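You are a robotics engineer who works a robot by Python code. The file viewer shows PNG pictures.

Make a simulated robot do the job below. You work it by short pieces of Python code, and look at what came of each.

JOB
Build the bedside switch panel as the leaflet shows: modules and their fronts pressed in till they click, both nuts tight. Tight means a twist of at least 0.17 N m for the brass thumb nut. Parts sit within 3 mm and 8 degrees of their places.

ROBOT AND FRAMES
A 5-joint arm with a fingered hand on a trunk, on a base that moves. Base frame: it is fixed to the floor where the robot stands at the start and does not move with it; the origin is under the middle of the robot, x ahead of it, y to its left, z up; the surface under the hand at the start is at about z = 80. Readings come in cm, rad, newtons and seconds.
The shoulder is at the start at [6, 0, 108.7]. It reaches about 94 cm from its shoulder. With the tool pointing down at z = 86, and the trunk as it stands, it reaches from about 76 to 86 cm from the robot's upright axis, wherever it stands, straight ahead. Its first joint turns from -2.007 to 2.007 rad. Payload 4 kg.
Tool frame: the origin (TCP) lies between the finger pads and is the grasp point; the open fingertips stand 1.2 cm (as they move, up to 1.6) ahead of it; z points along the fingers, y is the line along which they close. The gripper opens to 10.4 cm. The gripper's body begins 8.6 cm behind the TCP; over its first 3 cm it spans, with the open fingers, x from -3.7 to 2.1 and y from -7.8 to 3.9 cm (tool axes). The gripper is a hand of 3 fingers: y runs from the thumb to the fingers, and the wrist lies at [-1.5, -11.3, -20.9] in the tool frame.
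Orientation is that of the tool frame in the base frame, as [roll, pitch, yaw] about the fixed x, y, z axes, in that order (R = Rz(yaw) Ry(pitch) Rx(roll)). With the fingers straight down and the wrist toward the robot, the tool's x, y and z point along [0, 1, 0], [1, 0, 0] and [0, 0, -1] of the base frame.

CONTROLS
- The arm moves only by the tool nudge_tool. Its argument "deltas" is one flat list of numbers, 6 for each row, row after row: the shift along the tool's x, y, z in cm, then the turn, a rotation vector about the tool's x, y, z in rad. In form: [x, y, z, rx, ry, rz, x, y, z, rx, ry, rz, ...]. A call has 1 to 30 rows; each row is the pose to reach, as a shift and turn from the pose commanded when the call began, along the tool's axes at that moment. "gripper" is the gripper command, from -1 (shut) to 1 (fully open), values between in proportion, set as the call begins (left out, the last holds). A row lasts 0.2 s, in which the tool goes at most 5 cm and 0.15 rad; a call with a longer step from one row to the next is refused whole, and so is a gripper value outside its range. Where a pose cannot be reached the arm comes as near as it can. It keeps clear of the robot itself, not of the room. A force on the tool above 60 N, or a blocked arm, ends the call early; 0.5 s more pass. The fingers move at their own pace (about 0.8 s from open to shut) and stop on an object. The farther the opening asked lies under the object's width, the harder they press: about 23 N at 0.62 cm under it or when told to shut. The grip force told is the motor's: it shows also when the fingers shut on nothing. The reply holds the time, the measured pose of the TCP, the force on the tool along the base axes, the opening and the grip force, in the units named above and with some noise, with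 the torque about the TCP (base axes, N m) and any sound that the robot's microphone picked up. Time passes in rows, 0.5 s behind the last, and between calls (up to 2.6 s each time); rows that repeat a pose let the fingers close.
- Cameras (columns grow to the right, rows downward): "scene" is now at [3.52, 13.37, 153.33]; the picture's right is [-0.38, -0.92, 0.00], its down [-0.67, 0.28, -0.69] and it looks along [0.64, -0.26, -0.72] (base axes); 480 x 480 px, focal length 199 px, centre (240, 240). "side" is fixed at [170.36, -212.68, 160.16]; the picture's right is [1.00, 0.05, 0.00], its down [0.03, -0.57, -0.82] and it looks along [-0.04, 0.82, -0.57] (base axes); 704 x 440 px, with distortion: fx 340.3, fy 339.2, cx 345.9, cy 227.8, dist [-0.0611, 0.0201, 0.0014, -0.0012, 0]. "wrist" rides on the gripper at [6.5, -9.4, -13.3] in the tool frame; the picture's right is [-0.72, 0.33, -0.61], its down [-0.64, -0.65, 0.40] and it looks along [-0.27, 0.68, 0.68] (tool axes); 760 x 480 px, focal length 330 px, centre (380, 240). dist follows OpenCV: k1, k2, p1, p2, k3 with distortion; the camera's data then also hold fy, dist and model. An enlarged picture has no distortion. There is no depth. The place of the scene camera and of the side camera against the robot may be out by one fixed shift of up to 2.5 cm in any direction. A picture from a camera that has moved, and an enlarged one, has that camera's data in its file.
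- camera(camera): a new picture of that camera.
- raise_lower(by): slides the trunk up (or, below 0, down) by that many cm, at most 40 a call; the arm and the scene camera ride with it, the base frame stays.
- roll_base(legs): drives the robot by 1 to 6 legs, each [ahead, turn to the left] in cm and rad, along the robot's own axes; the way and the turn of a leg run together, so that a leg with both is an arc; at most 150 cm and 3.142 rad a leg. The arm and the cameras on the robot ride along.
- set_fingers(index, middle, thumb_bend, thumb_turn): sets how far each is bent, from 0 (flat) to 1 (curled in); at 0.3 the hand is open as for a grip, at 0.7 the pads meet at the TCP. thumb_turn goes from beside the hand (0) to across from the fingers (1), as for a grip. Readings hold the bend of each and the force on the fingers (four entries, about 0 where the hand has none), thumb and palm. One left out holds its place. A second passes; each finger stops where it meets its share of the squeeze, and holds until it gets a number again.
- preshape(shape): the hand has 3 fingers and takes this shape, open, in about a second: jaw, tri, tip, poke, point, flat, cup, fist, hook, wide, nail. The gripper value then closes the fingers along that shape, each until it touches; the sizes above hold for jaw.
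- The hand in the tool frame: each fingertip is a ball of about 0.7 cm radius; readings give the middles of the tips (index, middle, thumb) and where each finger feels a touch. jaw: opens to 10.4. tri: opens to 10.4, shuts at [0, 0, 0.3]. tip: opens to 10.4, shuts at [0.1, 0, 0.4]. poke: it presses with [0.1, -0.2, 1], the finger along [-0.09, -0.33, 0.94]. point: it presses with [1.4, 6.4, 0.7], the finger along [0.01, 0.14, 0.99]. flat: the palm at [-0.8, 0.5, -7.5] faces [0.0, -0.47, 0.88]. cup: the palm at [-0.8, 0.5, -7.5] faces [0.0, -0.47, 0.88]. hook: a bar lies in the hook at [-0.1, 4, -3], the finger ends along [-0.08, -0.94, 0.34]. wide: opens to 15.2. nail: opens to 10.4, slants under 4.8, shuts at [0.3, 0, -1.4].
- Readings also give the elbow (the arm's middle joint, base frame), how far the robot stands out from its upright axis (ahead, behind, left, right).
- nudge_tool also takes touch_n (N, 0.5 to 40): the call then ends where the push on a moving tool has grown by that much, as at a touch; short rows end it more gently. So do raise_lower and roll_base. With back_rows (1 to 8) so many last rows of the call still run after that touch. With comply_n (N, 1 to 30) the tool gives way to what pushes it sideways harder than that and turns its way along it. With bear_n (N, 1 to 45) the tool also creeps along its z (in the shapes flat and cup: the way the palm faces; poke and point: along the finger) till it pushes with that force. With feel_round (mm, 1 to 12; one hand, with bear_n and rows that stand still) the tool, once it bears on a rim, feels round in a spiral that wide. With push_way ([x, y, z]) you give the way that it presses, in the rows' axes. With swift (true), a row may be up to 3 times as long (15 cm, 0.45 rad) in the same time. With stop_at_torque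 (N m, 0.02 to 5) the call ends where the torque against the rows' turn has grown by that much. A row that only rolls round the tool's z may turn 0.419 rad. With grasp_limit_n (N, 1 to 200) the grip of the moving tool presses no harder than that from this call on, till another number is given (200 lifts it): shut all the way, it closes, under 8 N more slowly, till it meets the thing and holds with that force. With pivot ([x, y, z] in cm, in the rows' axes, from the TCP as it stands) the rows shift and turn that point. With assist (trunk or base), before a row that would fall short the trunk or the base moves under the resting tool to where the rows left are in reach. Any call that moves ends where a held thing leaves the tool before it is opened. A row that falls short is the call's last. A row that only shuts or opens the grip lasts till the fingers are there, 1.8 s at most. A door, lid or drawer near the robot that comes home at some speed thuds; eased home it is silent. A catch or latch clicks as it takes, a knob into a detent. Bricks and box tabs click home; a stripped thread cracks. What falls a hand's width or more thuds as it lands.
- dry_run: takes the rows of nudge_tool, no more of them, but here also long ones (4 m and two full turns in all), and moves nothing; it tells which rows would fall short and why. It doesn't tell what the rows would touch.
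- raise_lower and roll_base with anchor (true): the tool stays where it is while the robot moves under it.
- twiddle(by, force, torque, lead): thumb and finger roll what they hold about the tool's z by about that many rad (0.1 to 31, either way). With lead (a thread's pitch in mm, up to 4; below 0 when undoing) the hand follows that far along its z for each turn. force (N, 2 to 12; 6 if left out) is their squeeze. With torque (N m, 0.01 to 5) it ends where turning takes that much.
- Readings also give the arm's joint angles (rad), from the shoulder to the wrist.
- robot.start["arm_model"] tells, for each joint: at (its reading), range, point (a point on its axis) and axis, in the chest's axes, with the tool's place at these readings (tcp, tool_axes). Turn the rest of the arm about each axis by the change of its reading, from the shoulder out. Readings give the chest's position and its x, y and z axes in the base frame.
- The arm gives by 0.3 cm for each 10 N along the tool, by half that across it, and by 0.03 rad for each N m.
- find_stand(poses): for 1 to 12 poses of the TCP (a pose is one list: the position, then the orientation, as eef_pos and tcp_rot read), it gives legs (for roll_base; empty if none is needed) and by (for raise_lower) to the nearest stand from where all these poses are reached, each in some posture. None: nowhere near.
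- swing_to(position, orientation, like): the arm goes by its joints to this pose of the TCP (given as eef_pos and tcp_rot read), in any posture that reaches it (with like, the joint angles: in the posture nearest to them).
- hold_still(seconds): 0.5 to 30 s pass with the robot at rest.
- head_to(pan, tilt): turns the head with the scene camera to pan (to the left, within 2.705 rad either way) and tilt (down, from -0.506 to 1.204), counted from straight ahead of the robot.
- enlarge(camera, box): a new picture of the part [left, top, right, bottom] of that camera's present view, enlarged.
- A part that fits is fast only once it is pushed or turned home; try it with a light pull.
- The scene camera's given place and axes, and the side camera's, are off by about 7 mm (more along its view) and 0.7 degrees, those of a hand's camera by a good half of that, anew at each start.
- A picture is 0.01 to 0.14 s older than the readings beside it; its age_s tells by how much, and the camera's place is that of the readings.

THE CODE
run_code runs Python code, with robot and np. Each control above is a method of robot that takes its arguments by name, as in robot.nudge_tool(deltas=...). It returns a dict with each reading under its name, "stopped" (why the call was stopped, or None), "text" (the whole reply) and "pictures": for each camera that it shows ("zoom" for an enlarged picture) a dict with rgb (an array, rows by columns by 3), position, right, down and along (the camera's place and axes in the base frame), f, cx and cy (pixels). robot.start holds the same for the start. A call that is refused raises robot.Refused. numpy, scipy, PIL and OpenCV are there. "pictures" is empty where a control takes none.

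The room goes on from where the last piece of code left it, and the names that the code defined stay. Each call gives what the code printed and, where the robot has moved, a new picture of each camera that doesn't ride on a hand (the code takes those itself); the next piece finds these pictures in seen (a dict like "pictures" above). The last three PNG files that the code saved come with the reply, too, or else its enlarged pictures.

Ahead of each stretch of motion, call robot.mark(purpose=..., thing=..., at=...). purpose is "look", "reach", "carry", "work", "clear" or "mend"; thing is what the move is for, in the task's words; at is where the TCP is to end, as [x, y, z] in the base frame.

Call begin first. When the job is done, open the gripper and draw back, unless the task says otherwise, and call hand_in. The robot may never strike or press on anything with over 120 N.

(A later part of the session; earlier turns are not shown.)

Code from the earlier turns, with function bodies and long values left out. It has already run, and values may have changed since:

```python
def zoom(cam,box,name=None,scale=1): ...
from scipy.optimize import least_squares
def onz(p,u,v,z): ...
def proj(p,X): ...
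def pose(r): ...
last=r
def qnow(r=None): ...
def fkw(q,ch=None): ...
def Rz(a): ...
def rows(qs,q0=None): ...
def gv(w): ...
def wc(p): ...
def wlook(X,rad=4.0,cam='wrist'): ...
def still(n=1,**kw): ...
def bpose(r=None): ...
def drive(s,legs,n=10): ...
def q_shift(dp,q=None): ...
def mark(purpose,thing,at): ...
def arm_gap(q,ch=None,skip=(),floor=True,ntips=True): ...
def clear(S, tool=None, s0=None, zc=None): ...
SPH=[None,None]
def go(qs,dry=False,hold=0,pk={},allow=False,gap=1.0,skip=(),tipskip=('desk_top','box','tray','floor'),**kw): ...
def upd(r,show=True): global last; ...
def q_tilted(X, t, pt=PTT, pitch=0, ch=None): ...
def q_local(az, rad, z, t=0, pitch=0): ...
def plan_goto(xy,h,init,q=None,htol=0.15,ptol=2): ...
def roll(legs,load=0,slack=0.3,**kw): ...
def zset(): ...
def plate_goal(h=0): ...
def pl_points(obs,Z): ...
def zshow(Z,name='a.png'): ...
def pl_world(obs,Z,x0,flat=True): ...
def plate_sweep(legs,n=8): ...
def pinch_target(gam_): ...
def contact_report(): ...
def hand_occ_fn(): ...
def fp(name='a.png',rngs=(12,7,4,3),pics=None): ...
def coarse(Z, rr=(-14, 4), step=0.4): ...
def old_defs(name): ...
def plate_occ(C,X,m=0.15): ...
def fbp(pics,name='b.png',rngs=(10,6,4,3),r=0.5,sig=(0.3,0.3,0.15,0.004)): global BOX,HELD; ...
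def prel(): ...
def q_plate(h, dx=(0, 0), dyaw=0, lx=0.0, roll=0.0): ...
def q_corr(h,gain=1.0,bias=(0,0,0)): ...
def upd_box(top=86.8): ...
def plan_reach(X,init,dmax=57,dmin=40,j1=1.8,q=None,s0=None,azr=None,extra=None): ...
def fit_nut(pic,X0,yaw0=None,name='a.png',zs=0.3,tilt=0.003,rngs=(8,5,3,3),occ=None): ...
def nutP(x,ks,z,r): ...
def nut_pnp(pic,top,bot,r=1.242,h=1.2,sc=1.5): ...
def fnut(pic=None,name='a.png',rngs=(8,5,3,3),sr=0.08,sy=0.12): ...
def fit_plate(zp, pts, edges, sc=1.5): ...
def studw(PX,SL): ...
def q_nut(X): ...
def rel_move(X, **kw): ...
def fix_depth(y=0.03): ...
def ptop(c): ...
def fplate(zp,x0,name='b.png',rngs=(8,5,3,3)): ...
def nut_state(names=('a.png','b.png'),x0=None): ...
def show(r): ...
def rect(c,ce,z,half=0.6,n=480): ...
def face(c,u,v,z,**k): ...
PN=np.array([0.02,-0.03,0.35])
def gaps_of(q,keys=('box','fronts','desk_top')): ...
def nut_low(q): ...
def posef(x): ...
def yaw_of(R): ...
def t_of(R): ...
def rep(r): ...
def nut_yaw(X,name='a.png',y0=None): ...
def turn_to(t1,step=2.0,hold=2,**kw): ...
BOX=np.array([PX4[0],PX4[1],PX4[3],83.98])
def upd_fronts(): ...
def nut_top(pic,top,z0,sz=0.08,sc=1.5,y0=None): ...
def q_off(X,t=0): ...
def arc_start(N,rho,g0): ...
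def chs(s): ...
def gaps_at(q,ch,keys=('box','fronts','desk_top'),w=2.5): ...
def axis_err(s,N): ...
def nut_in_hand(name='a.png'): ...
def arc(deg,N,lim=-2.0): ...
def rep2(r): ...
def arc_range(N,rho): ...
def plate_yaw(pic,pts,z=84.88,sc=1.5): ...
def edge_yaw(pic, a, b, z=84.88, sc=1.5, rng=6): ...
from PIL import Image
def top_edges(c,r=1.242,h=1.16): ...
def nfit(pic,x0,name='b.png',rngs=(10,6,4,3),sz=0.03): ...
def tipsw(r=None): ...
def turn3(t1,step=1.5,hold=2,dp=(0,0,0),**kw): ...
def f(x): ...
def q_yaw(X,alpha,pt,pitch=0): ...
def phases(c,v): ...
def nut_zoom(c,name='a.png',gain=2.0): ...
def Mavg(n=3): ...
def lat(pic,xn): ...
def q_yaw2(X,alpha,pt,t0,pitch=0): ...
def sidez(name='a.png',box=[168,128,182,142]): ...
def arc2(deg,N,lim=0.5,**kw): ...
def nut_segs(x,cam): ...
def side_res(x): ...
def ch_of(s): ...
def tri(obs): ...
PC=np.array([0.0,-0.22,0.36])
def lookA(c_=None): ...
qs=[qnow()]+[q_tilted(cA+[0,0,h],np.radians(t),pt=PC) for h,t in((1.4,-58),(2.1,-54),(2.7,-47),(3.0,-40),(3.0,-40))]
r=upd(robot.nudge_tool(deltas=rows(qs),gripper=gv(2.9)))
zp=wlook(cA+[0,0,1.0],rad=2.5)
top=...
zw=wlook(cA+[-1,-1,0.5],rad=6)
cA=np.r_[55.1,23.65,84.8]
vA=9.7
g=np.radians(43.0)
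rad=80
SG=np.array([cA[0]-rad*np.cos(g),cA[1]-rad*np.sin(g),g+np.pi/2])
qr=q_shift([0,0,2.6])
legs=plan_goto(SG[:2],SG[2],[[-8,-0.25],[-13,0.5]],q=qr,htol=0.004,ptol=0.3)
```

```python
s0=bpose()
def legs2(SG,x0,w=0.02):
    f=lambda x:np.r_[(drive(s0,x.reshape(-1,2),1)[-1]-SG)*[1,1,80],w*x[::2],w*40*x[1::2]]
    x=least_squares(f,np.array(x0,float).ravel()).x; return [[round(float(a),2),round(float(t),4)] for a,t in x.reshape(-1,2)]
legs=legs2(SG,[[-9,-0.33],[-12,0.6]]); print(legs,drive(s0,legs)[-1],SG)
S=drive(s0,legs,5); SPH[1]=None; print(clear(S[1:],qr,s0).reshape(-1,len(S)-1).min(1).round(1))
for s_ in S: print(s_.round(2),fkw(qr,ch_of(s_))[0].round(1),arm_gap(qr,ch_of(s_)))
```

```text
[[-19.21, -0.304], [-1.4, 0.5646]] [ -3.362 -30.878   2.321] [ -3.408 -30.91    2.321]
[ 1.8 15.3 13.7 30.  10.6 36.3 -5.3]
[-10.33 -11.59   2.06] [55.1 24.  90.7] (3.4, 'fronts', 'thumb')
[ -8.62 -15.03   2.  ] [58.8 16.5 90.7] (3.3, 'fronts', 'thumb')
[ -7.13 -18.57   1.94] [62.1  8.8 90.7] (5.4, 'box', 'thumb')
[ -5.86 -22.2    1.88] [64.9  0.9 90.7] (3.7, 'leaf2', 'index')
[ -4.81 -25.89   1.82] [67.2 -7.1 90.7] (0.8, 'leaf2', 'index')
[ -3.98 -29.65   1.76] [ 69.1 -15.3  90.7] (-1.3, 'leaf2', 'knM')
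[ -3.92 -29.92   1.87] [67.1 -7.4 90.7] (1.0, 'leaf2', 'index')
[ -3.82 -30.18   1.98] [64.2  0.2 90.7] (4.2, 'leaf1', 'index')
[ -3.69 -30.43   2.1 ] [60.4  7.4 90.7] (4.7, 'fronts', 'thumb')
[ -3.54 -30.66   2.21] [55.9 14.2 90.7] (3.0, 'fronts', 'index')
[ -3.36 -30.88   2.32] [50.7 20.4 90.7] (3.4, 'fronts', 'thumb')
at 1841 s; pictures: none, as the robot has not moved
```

```python
import inspect
s0=bpose(); SG=np.array([-3.4,-30.9,np.radians(133)])
L=legs2(SG,[[-19.2,-0.3],[-1.4,0.56]]); print(L,drive(s0,L)[-1])
p,R=fkw(qnow()); print('now',p,qnow())
for (az,rad,z,t) in [(-78,56,93,-35),(-85,62,93,-50),(-88,66,93,-55),(-90,66,92,-58),(-90,60,93,-58),(-90,70,93,-58)]:
    try:
        q=q_local(np.radians(az),rad,z,t=np.radians(t)); SPH[1]=None; S=drive(s0,L,20)[1:]; G=clear(S,q,s0).reshape(-1,len(S)).min(1)
        print((az,rad,z,t),q.round(2),fkw(q)[0].round(1),G.round(1),arm_gap(q),'end',fkw(q,ch_of(SG))[0].round(1) if True else '')
    except Exception as e: print((az,rad,z,t),repr(e))
```

```text
[[-19.19, -0.3031], [-1.42, 0.5637]] [ -3.35  -30.874   2.321]
now [55.08 23.99 87.99] [ 1.616  0.894  1.391 -0.054 -0.955]
(-78, 56, 93, -35) [ 1.33  0.38  2.12 -0.21 -0.86] [29.6 29.8 93.3] [ 1.8 15.4 10.9 27.7 10.6 33.8  2.2] (7.7, 'towel', 'knI') end [24.5 19.4 93.4]
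(-85, 62, 93, -50) [ 1.44  0.51  2.02 -0.42 -1.1 ] [38.6 27.6 93.3] [ 1.8 15.4 10.9 27.7 10.6 33.8  1.6] (9.9, 'towel', 'knI') end [33.8 19.6 93.4]
(-88, 66, 93, -55) [ 1.49  0.6   1.91 -0.47 -1.17] [43.7 26.9 93.3] [ 1.8 15.4 10.9 27.7 10.6 33.8  1.6] (9.5, 'box', 'index') end [38.9 20.2 93.4]
(-90, 66, 92, -58) [ 1.53  0.63  1.93 -0.56 -1.21] [44.8 24.9 92.3] [ 1.8 15.4 10.9 27.7 10.6 33.8  0.6] (7.7, 'box', 'index') end [40.5 18.5 92.4]
(-90, 60, 93, -58) [ 1.52  0.5   2.15 -0.64 -1.21] [39.6 22.  93.3] [ 1.8 15.4 10.9 27.7 10.6 33.8  1.6] (11.8, 'box', 'index') end [36.1 14.4 93.4]
(-90, 70, 93, -58) [ 1.53  0.69  1.78 -0.46 -1.21] [48.4 26.7 93.3] [ 1.8 15.4 10.9 27.7 10.6 33.8  0.6] (7.7, 'box', 'thumb') end [43.4 21.3 93.4]
at 1841 s; pictures: none, as the robot has not moved
```

```python
q1=q_local(np.radians(-88),66,93,t=np.radians(-55))
mark('mend','brass thumb nut',np.r_[cA[:2],85.7])
r=go([q_shift([0,0,3.0]),q1],gap=0.5,pk=dict(blend=2.0))
p,R=pose(r); print(p,t_of(R),arm_gap(qnow()))
assert p[2]>92.3
s0=bpose(); L=legs2(SG,L); print(L)
r=roll(L)
```

```text
t1843 p[43.81, 26.94, 93.43] F[0.5, 0.0, -0.5] w2.76 g0
[43.81 26.94 93.43] -55.233714718141776 (9.6, 'box', 'index')
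[[-19.24, -0.305], [-1.38, 0.5656]]
t1846 p[39.09, 19.91, 93.44] F[0.5, 0.6, 0.3] w2.76 g0
base [ -3.34 -31.12] 132.9 planned [ -3.35 -30.88] 133.0 read [-3.29, -31.19, 2.32]
at 1846 s; pictures: scene, side
```

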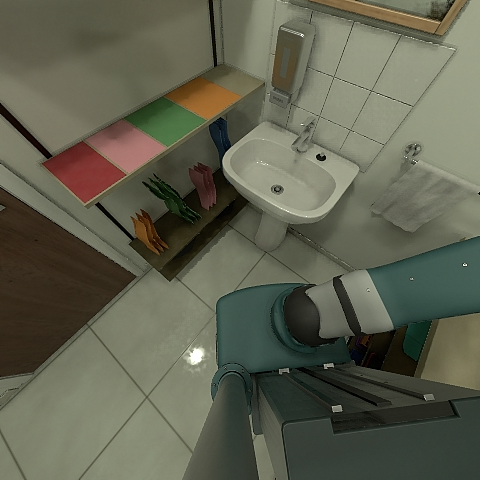

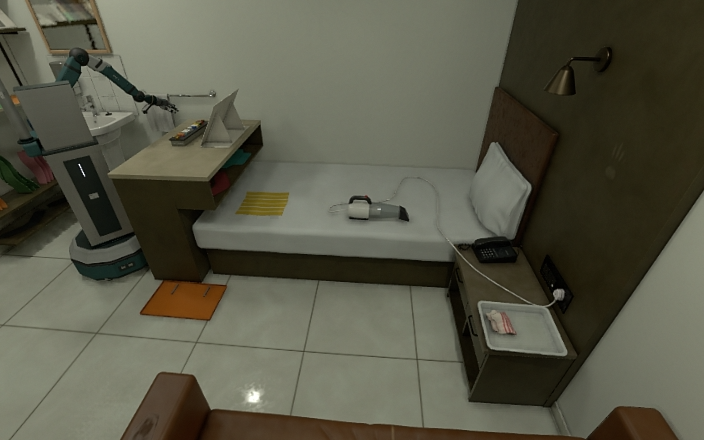

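```python
X=np.r_[cA[:2],88.0]
qh=q_tilted(X,np.radians(-58),pt=PC); p,R=fkw(qh); print(qh,p,yaw_of(R),arm_gap(qh,skip=('box','fronts')))
qm=q_tilted(X+[-2,-0.5,2.5],np.radians(-58),pt=PC)
mark('reach','brass thumb nut',np.r_[cA[:2],85.7])
r=go([qm,qh],gap=0.5,skip=('box','fronts'),hold=1,touch_n=4); rep(r)
zp=lookA()
```

```text
[ 1.602  1.032  1.27  -0.294 -1.211] [54.797 23.873 88.191] 89.4728378011946 (6.9, 'desk_top', 'cam')
t1854 p[54.59, 23.86, 88.22] F[-0.2, -0.5, -0.6] w2.76 g0
   t -58.3 yaw 89.6 tips yaw 88.1 M [-0.02, 0.0, 0.01] ff [0.0, 0.0, 0.0, 0.1, 0.0, 0.0] [[-0.02, 2.28, 0.46], [-0.93, -0.49, -4.63], [-0.03, -2.27, 0.31]]
at 1854 s; pictures: scene, side, a.png, b.png
```

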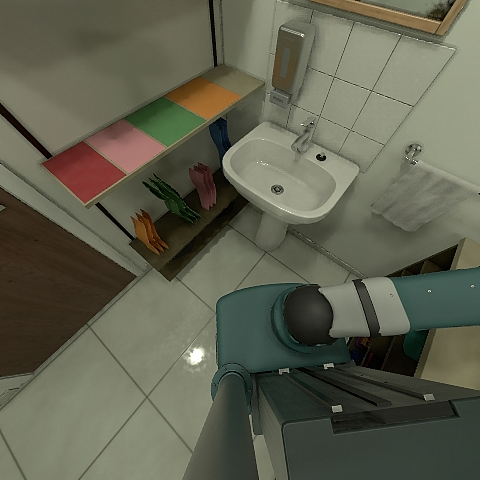

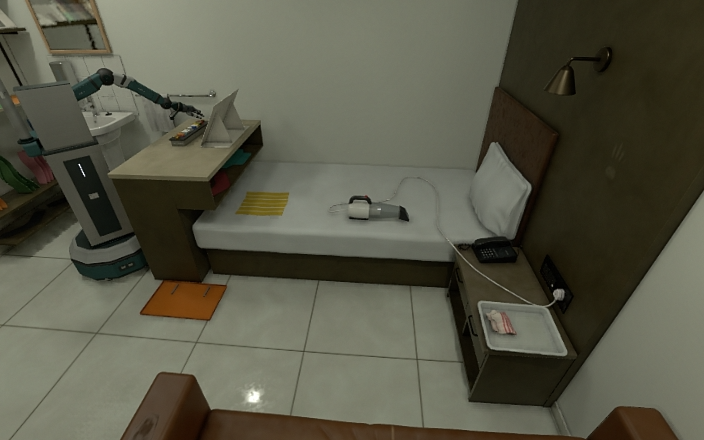

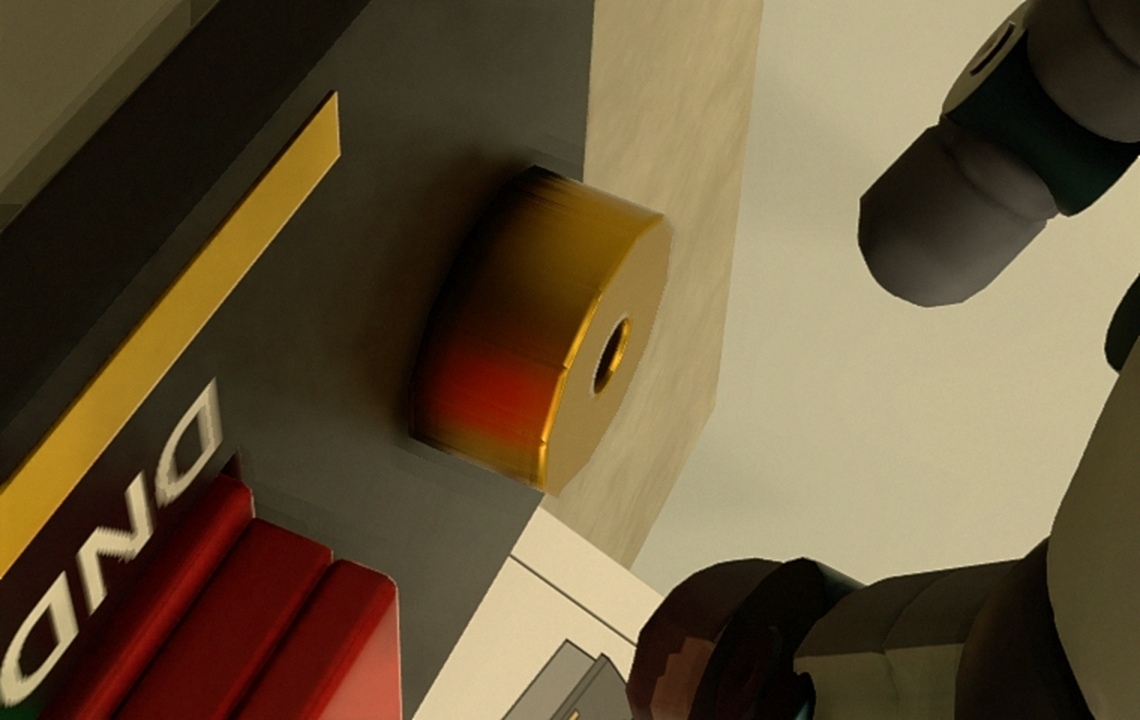

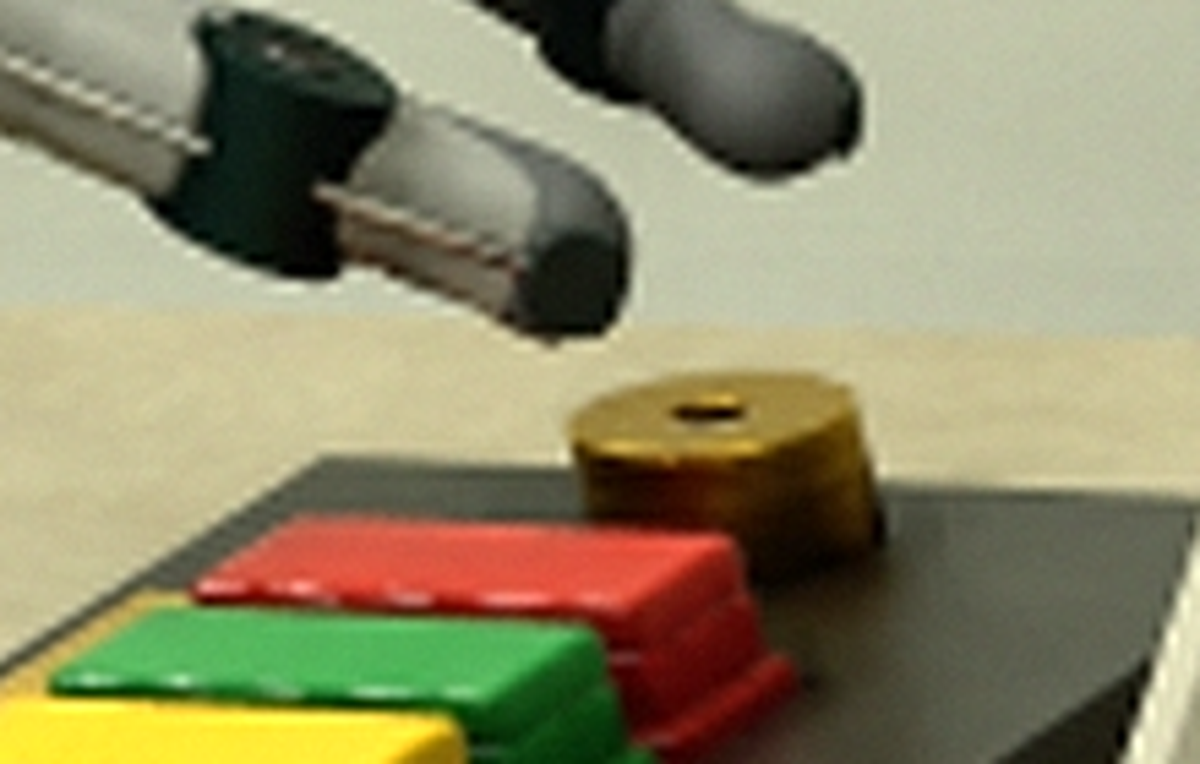

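```python
c=wc(zp); print(c['position'])
for z in (85.9,85.95,86.0,86.05,86.1): print(z,onz(c,612/1.5,354/1.5,z).round(2))
print(tipsw(zp['read']).round(2))
im=Image.fromarray(np.clip(zp['rgb']*2.2,0,255).astype(np.uint8)); im.crop((250,90,470,350)).resize((880,1040),Image.LANCZOS).save('c.png')
```

```text
[39.625 14.948 89.913]
85.9 [55.   23.71 85.9 ]
85.95 [54.81 23.6  85.95]
86.0 [54.62 23.49 86.  ]
86.05 [54.43 23.38 86.05]
86.1 [54.23 23.27 86.1 ]
[[55.01 26.14 88.  ]
 [51.13 23.39 91.44]
 [54.85 21.59 88.08]]
at 1854 s; pictures: c.png
```

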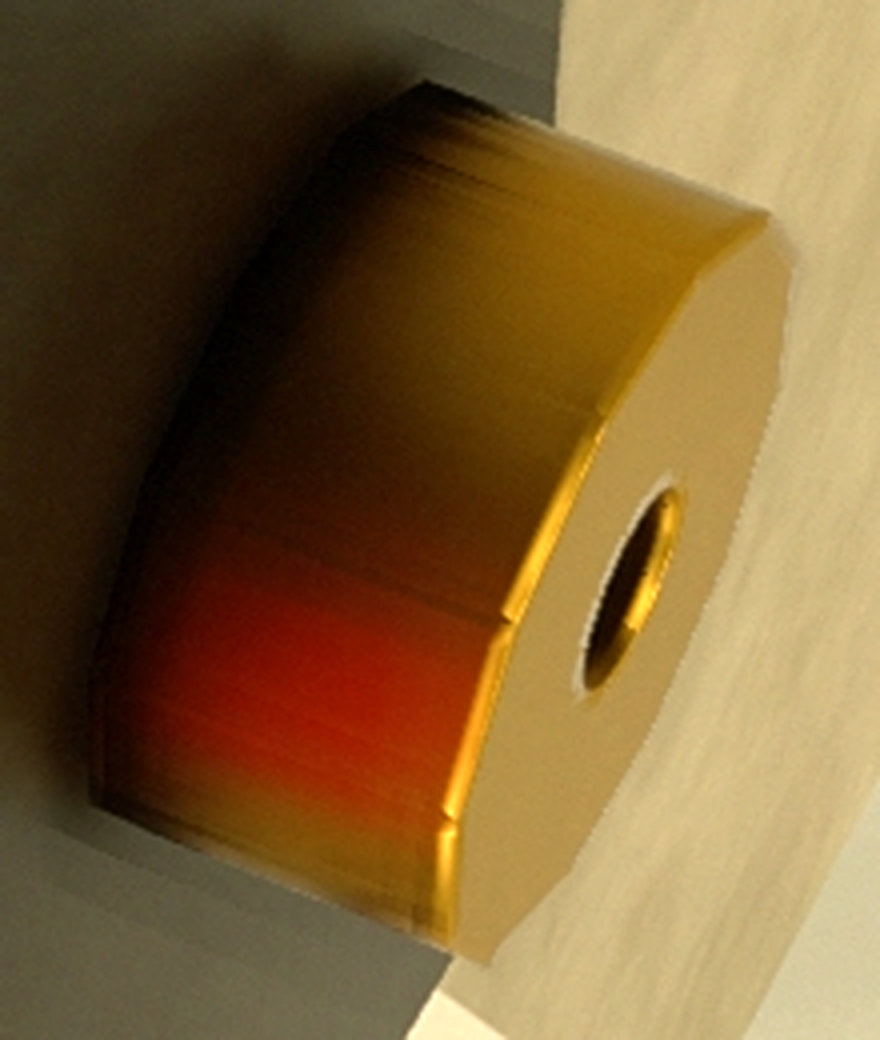

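```python
def cc(u,v): return (250+u/4,90+v/4)
top={0:cc(770,215),-1:cc(698,285),-2:cc(603,418),-3:cc(514,622),-4:cc(458,820),-5:cc(456,945),-6:cc(488,962),-7:cc(573,870),2:cc(780,375),1:cc(793,265)}
for sz in (0.03,0.1,1):
    xa=nut_top(zp,top,84.8,sz=sz,sc=1)
print(np.degrees(xa[3])%30)
xb=nfit(zp,xa,sz=0.1)
```

```text
nut [54.994 23.696 84.703] vertex 0 at 130.6 res 1.16
nut [55.09  23.75  84.676] vertex 0 at 130.6 res 1.08
nut [55.102 23.758 84.673] vertex 0 at 130.6 res 1.03
10.570699208997269
nut [54.626 23.487 84.804] vertex 131.25 203 0.95 [0.039 0.021 0.01  0.042]
at 1854 s; pictures: b.png
```

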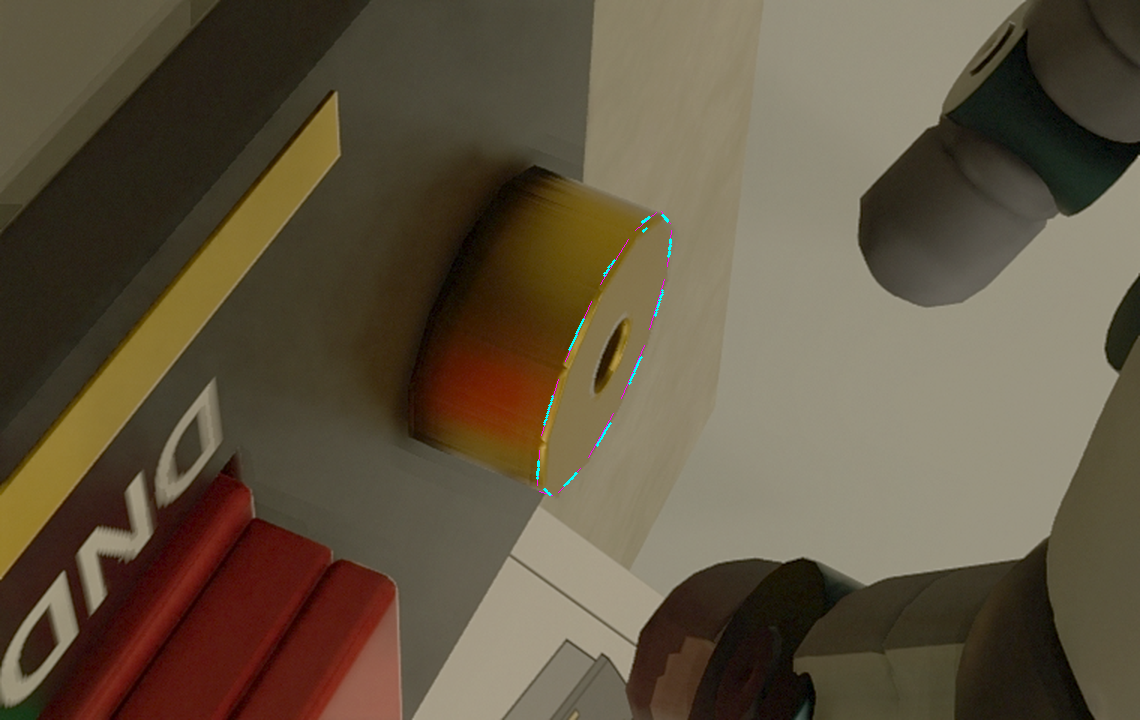

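```python
zs=zoom('side',[192,108,208,124]); im=Image.fromarray(np.clip(zs['rgb']*2.0,0,255).astype(np.uint8)); W=im.crop((260,185,480,345)).resize((1320,960),Image.LANCZOS)
from PIL import ImageDraw
d=ImageDraw.Draw(W); T=tipsw()
def sp(X): return (proj(zs,np.atleast_2d(X))-[260,185]+0.5)*6
pts=dict(index=T[0],thumb=T[2],n1=np.array([55.1,23.76,85.88]),n2=np.array([54.62,23.49,86.0]))
for k,v in pts.items(): print(k,sp(v).round(0))
print('px per cm x',sp(T[0]+[1,0,0])-sp(T[0]),'y',sp(T[0]+[0,1,0])-sp(T[0]),'z',sp(T[0]+[0,0,1])-sp(T[0]))
W.save('b.png')
```

```text
index [[807. 288.]]
thumb [[557. 447.]]
n1 [[764. 641.]]
n2 [[689. 635.]]
px per cm x [[121.083   1.852]] y [[ 49.199 -36.671]] z [[ -30.216 -125.025]]
at 1854 s; pictures: b.png
```

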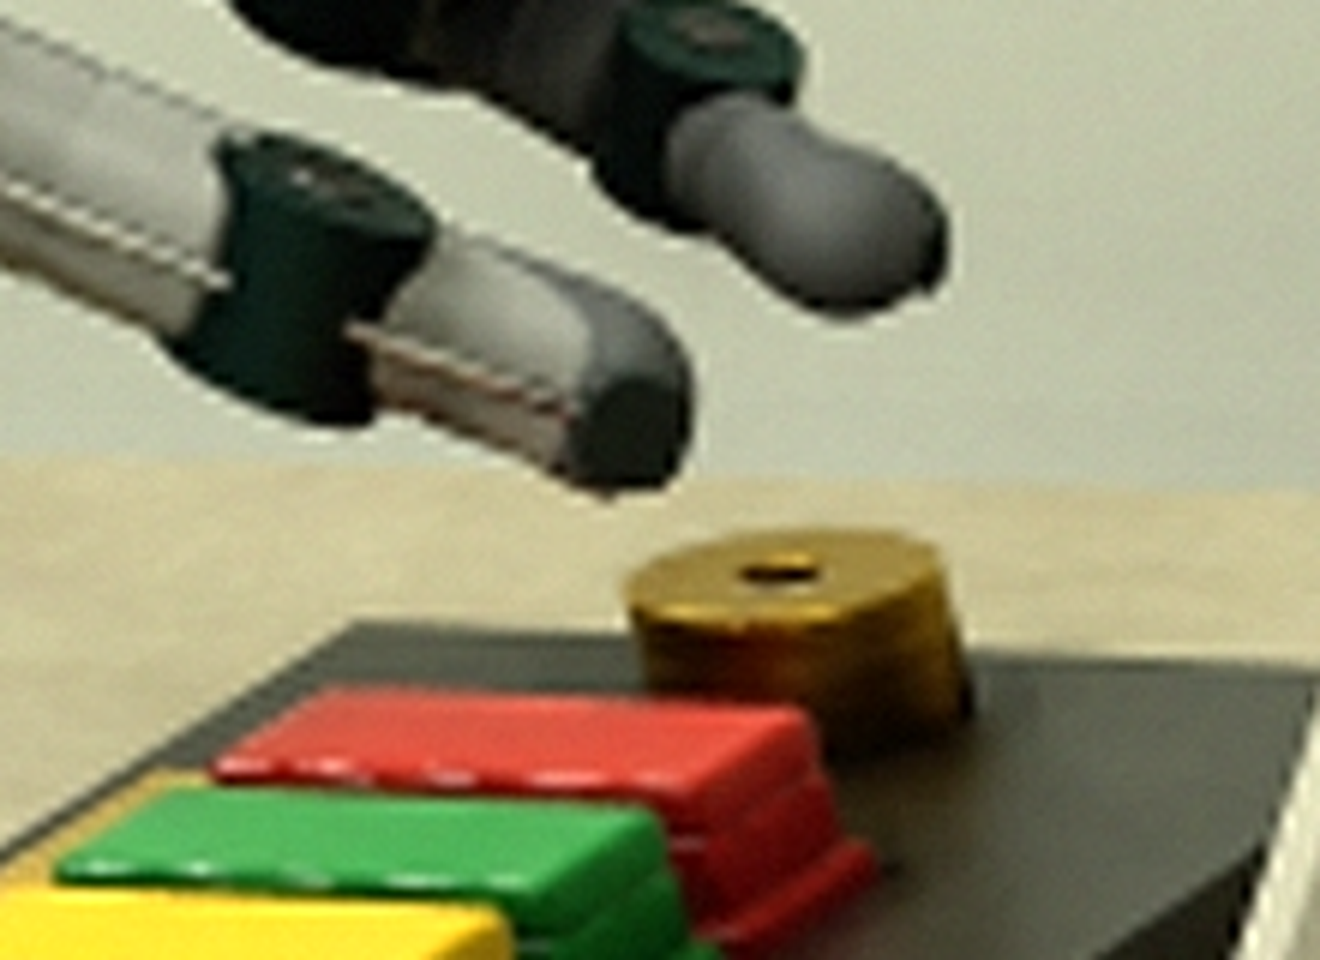

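```python
cA=np.array([54.87,23.63,84.78]); vA=10.8
p,R=pose(last); Xn=p+R@PC; tgt=np.r_[cA[0]+0.09,cA[1],85.95]; dp=tgt-Xn; print(dp.round(2))
path=[q_shift(dp*[1,1,0]*min(1,s*2)+dp*[0,0,1]*s) for s in (0.25,0.55,0.8,0.93,1)]+[q_shift(dp+[0,0,-d]) for d in np.arange(0.05,0.36,0.05)]
path+=[path[-1]]
assert 'every row is in reach' in robot.dry_run(deltas=rows(path))['text']
r=upd(robot.nudge_tool(deltas=rows(path),touch_n=1.5)); rep(r); rep2(r); print(tipsw().round(2),(pose(r)[0]+pose(r)[1]@PC).round(2))
zp=lookA()
```

```text
[ 0.07 -0.01 -2.08]
t1857 p[54.82, 23.89, 85.93] F[-0.3, 0.6, 0.6] w2.73 g0 touch: [None, None, [0.74, -3.52, -1.32]] stopped: stopped in row 12: the force on the tool changed by as much as was asked; the commanded pose now lies on the r
   t -58.4 yaw 89.6 tips yaw 87.6 M [0.0, 0.02, 0.0] ff [0.1, 0.0, 0.0, 0.0, 0.8, 0.0] [[-0.02, 2.28, 0.46], [-0.93, -0.49, -4.63], [0.06, -2.26, 0.32]]
   F [-0.3, 0.6, 0.6] mean None M [0.0, 0.02, 0.0] ff [0.1, 0.0, 0.0, 0.0, 0.8, 0.0] [[-0.02, 2.28, 0.46], [-0.93, -0.49, -4.63], [0.06, -2.26, 0.32]] [None, None, [0.74, -3.52, -1.32]]
[[55.24 26.17 85.7 ]
 [51.36 23.43 89.15]
 [55.05 21.63 85.71]] [55.13 23.67 85.74]
at 1857 s; pictures: scene, side, a.png, b.png
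```

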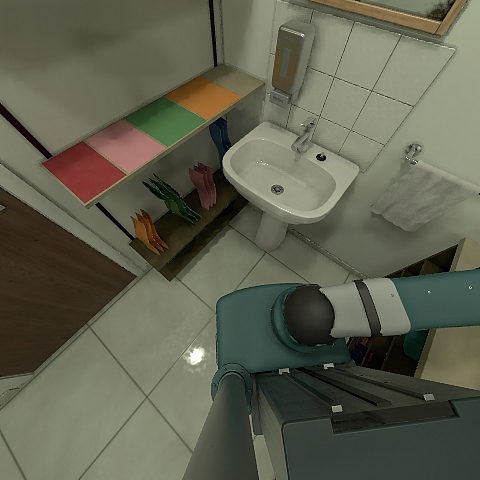

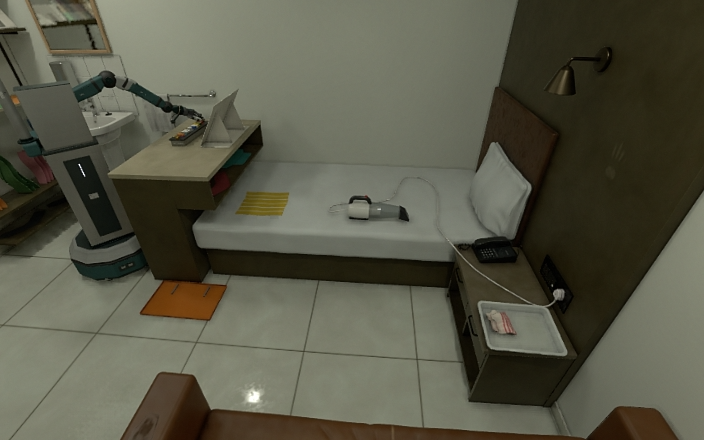

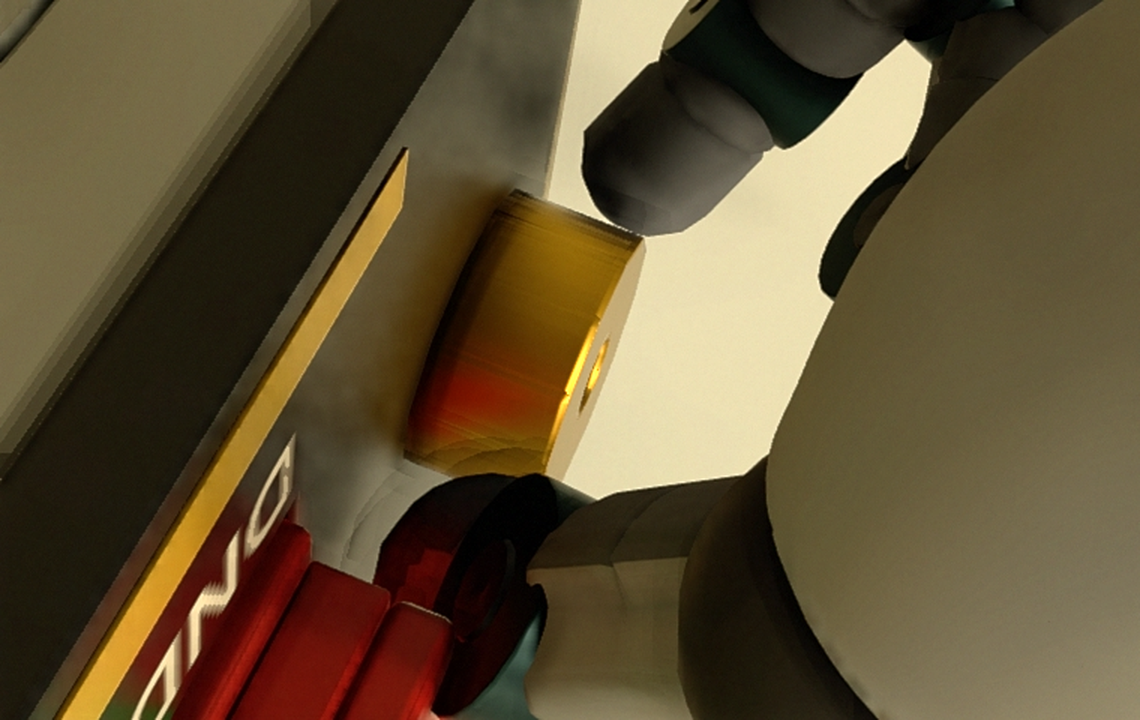

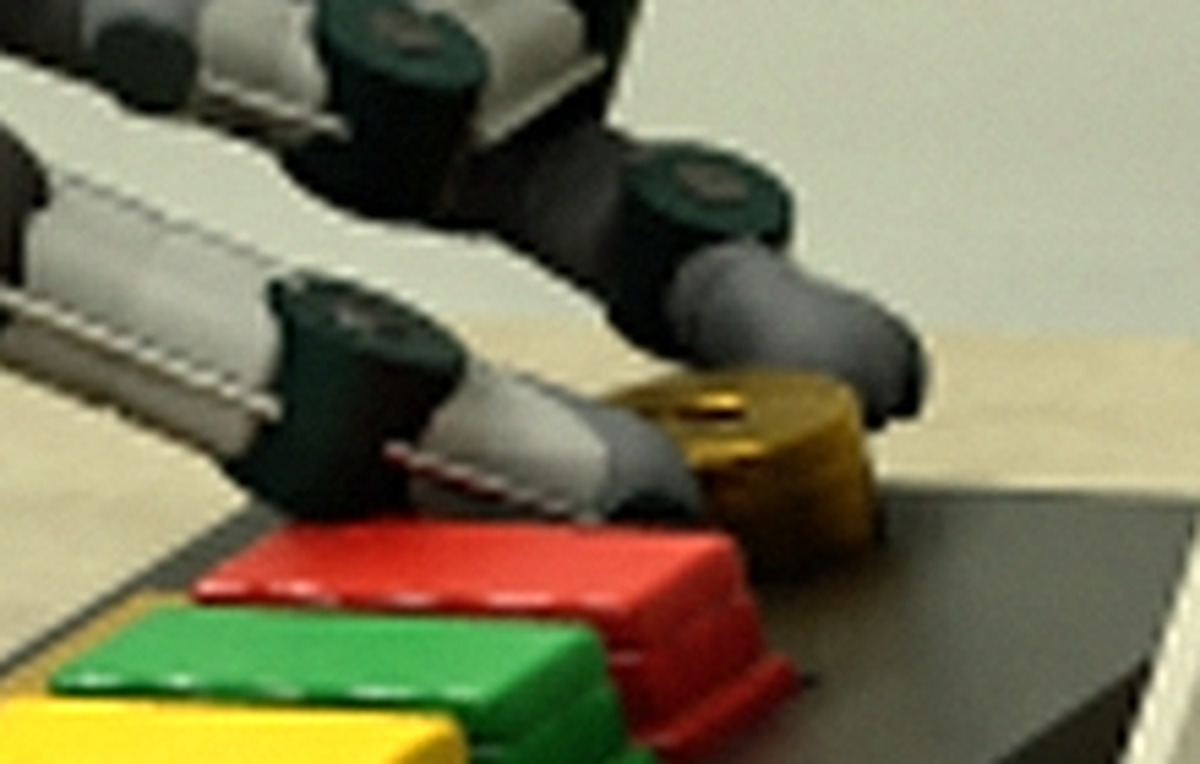

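```python
zp2=zp; c2=wc(zp2); print(c2['position'].round(2),c['position'].round(2))
o1,d1=c['position'],onz(c,612/1.5,354/1.5,86)-c['position']; d2=onz(c2,594/1.5,376/1.5,86)-c2['position']; o2=c2['position']
A=np.c_[d1,-d2]; s=np.linalg.lstsq(A,o2-o1,rcond=None)[0]; print((o1+s[0]*d1).round(2),(o2+s[1]*d2).round(2))
for y in (23.5,23.6,23.7,23.8): print((o2+d2*(y-o2[1])/d2[1]).round(2))
print(zp2['read']['eef_pos'],last['eef_pos'],[robot.camera(camera='side')['eef_pos'] for i in range(4)])
p,R=pose(last); print(p+R@np.array([0.74,-3.52,-1.32]))
```

```text
[39.85 14.98 87.62] [39.62 14.95 89.91]
[54.6  23.48 86.  ] [54.63 23.43 86.01]
[54.76 23.5  85.99]
[54.94 23.6  85.97]
[55.11 23.7  85.95]
[55.29 23.8  85.93]
Traceback (most recent call last):
  File "code627", line 5, in <module>
    print(zp2['read']['eef_pos'],last['eef_pos'],[robot.camera(camera='side')['eef_pos'] for i in range(4)])
                                                  ~~~~~~~~~~~~~~~~~~~~~~~~~~~^^^^^^^^^^^
KeyError: 'eef_pos'
at 1857 s; pictures: none, as the robot has not moved
```

```python
print(zp2['read']['eef_pos'],last['eef_pos'],zp2['read']['tcp_rot'],last['tcp_rot'])
p,R=pose(last); print(p+R@np.array([0.74,-3.52,-1.32]))
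zs=zoom('side',[192,108,208,124]); im=Image.fromarray(np.clip(zs['rgb']*2.0,0,255).astype(np.uint8)); W=im.crop((260,185,480,345)).resize((1320,960),Image.LANCZOS)
T=tipsw(); print(T)
for k,v in dict(index=T[0],thumb=T[2],n=np.r_[cA[:2],85.98]).items(): print(k,sp(v).round(0))
W.save('b.png')
```

```text
[54.82, 23.89, 85.93] [54.82, 23.89, 85.93] [-3.14, 1.019, 3.136] [-3.14, 1.019, 3.136]
[53.284 20.381 85.995]
[[55.238 26.167 85.704]
 [51.361 23.427 89.15 ]
 [55.045 21.628 85.713]]
index [[905. 572.]]
thumb [[656. 743.]]
n [[727. 633.]]
at 1857 s; pictures: b.png
```

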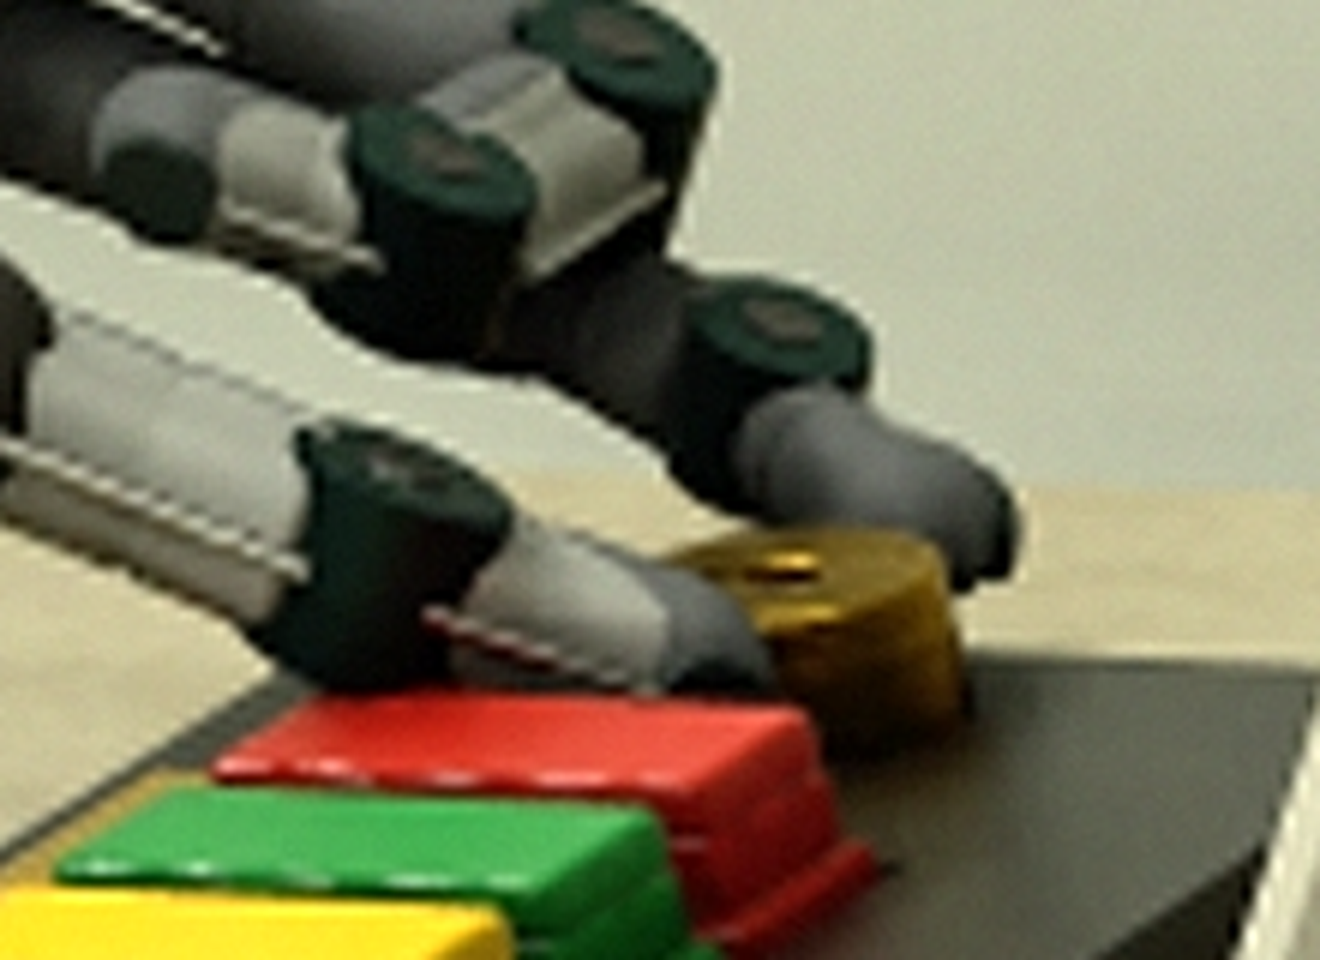

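```python
last['stopped']=None
cA=np.array([55.06,23.67,84.76])
mark('work','brass thumb nut',np.r_[cA[:2],85.9])
r=still(4,gripper=-1,grasp_limit_n=17.3); rep(r); rep2(r); M0=Mavg(2); phases(cA,vA); zp=lookA()
```

```text
t1858 p[54.78, 23.93, 85.98] F[0.22, -0.05, 0.53] w1.44 g18 touch: [[-0.01, 0.94, 0.38], None, [0.06, -1.49, 0.23]]
   t -58.4 yaw 89.6 tips yaw 88.2 M [0.02, 0.04, 0.02] ff [16.4, 0.0, 0.1, 0.1, 16.8, 0.0] [[0.01, 1.27, 0.44], [-0.8, -0.4, -5.64], [0.01, -1.99, 0.35]]
   F [0.0, -0.6, -0.4] mean [0.22, -0.05, 0.53] M [0.02, 0.04, 0.02] ff [16.4, 0.0, 0.1, 0.1, 16.8, 0.0] [[0.01, 1.27, 0.44], [-0.8, -0.4, -5.64], [0.01, -1.99, 0.35]] [[-0.01, 0.94, 0.38], None, [0.06, -1.49, 0.23]]
   M [0.02 0.05 0.01] mean [0.03  0.023 0.027] F [ 0.1 -0.8  0.2] [16.3, 0.1, 0.1, 0.1, 16.8, 0.0] [[0.09, 1.32, 0.38], [-0.77, -0.36, -5.79], [0.01, -1.99, 0.35]] [[0.03, 0.87, 0.56], None, [0.02, -1.43, 0.31]]
   heights [0.84 4.8  0.92] radii [1.58 4.81 1.73] phase [19.  20.  19.1]
at 1859 s; pictures: scene, side, a.png, b.png
```

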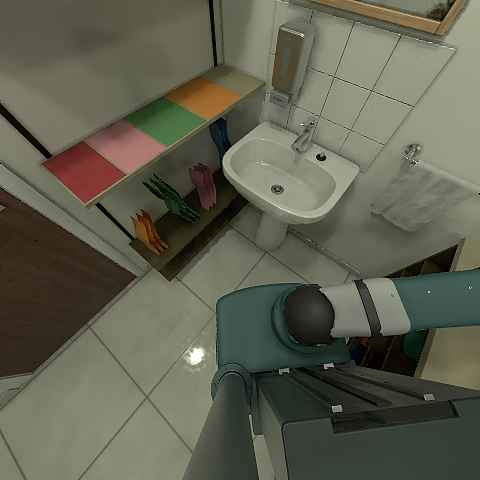

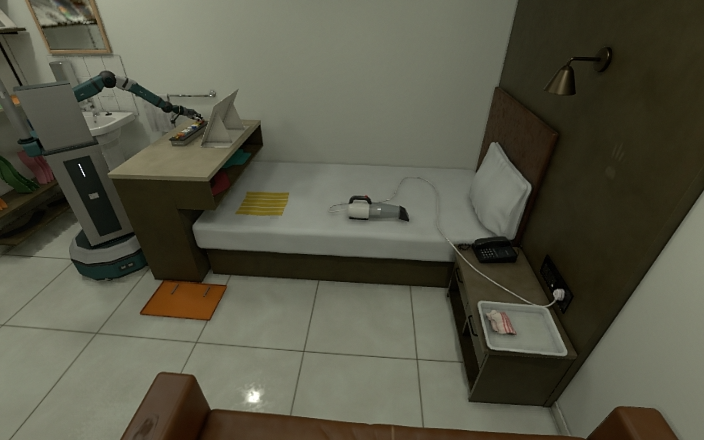

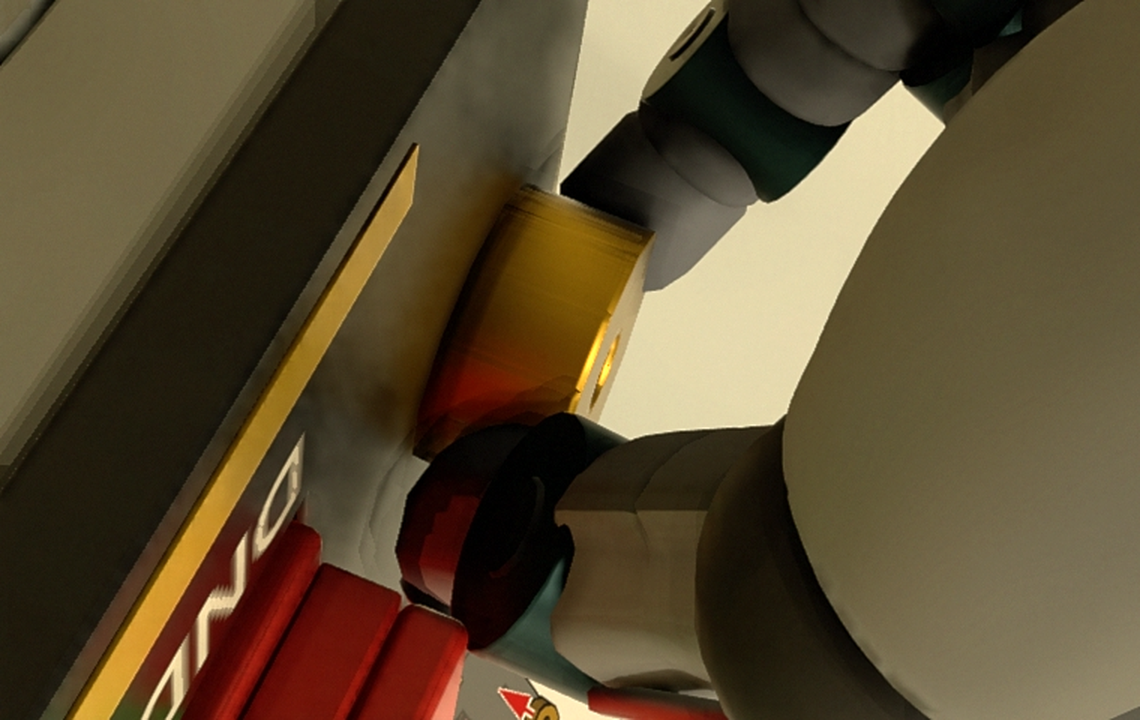

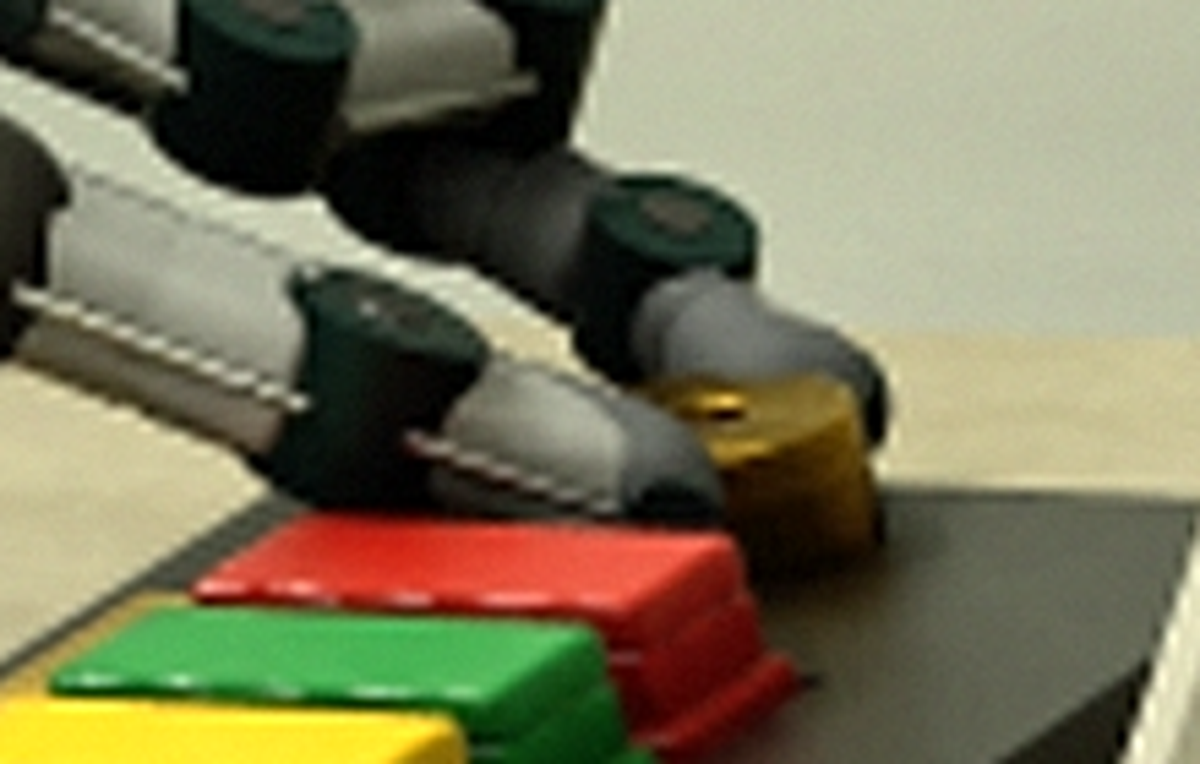

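```python
def cen(zp,u,v):
    c=wc(zp); T=tipsw(zp['read']); m=(T[0]+T[2])/2; R=pose(zp['read'])[1]; n=R[:,1]; o=c['position']; d=onz(c,u/1.5,v/1.5,86)-o; P=o+d*((m-o)@n)/(d@n)
    f=np.cross(n,[0,0,1]); print('hole',P.round(2),'tips ahead',((T[[0,2]]-P)@f).round(2),'below top',(P[2]-T[[0,2],2]).round(2)); return P
P=cen(zp,605,370)
```

```text
hole [54.89 23.59 86.06] tips ahead [0.16 0.18] below top [0.34 0.26]
at 1859 s; pictures: none, as the robot has not moved
```

```python
cA=np.array([54.98,23.62,84.8])
r=arc2(5,cA,touch_n=25); M=Mavg(2); zp=lookA()
```

```text
t1861 p[54.82, 24.07, 85.92] F[1.0, -2.1, 0.1] w1.44 g17 touch: [[0.04, 0.9, 0.39], None, [-0.04, -1.54, 0.27]]
base [ -7.89 -25.77] 127.8 planned [ -7.89 -25.86] 127.8 read [-8.02, -25.77, 2.225]
   t -58.3 yaw 84.8 tips yaw 83.8 M [0.0, 0.01, 0.09] ff [17.7, 0.0, 0.0, 0.0, 18.8, 0.0] [[-0.03, 1.26, 0.44], [-0.77, -0.36, -5.79], [-0.15, -1.94, 0.3]]
   M [0.09 0.11 0.09] mean [0.013 0.01  0.097] F [ 2.  -3.   0.3] [15.3, 0.1, 0.0, 0.0, 19.5, 0.0] [[0.09, 1.22, 0.38], [-0.77, -0.36, -5.79], [-0.15, -1.94, 0.3]] [[0.17, 0.84, 0.42], None, [-0.06, -1.45, 0.26]]
at 1862 s; pictures: scene, side, a.png, b.png
```

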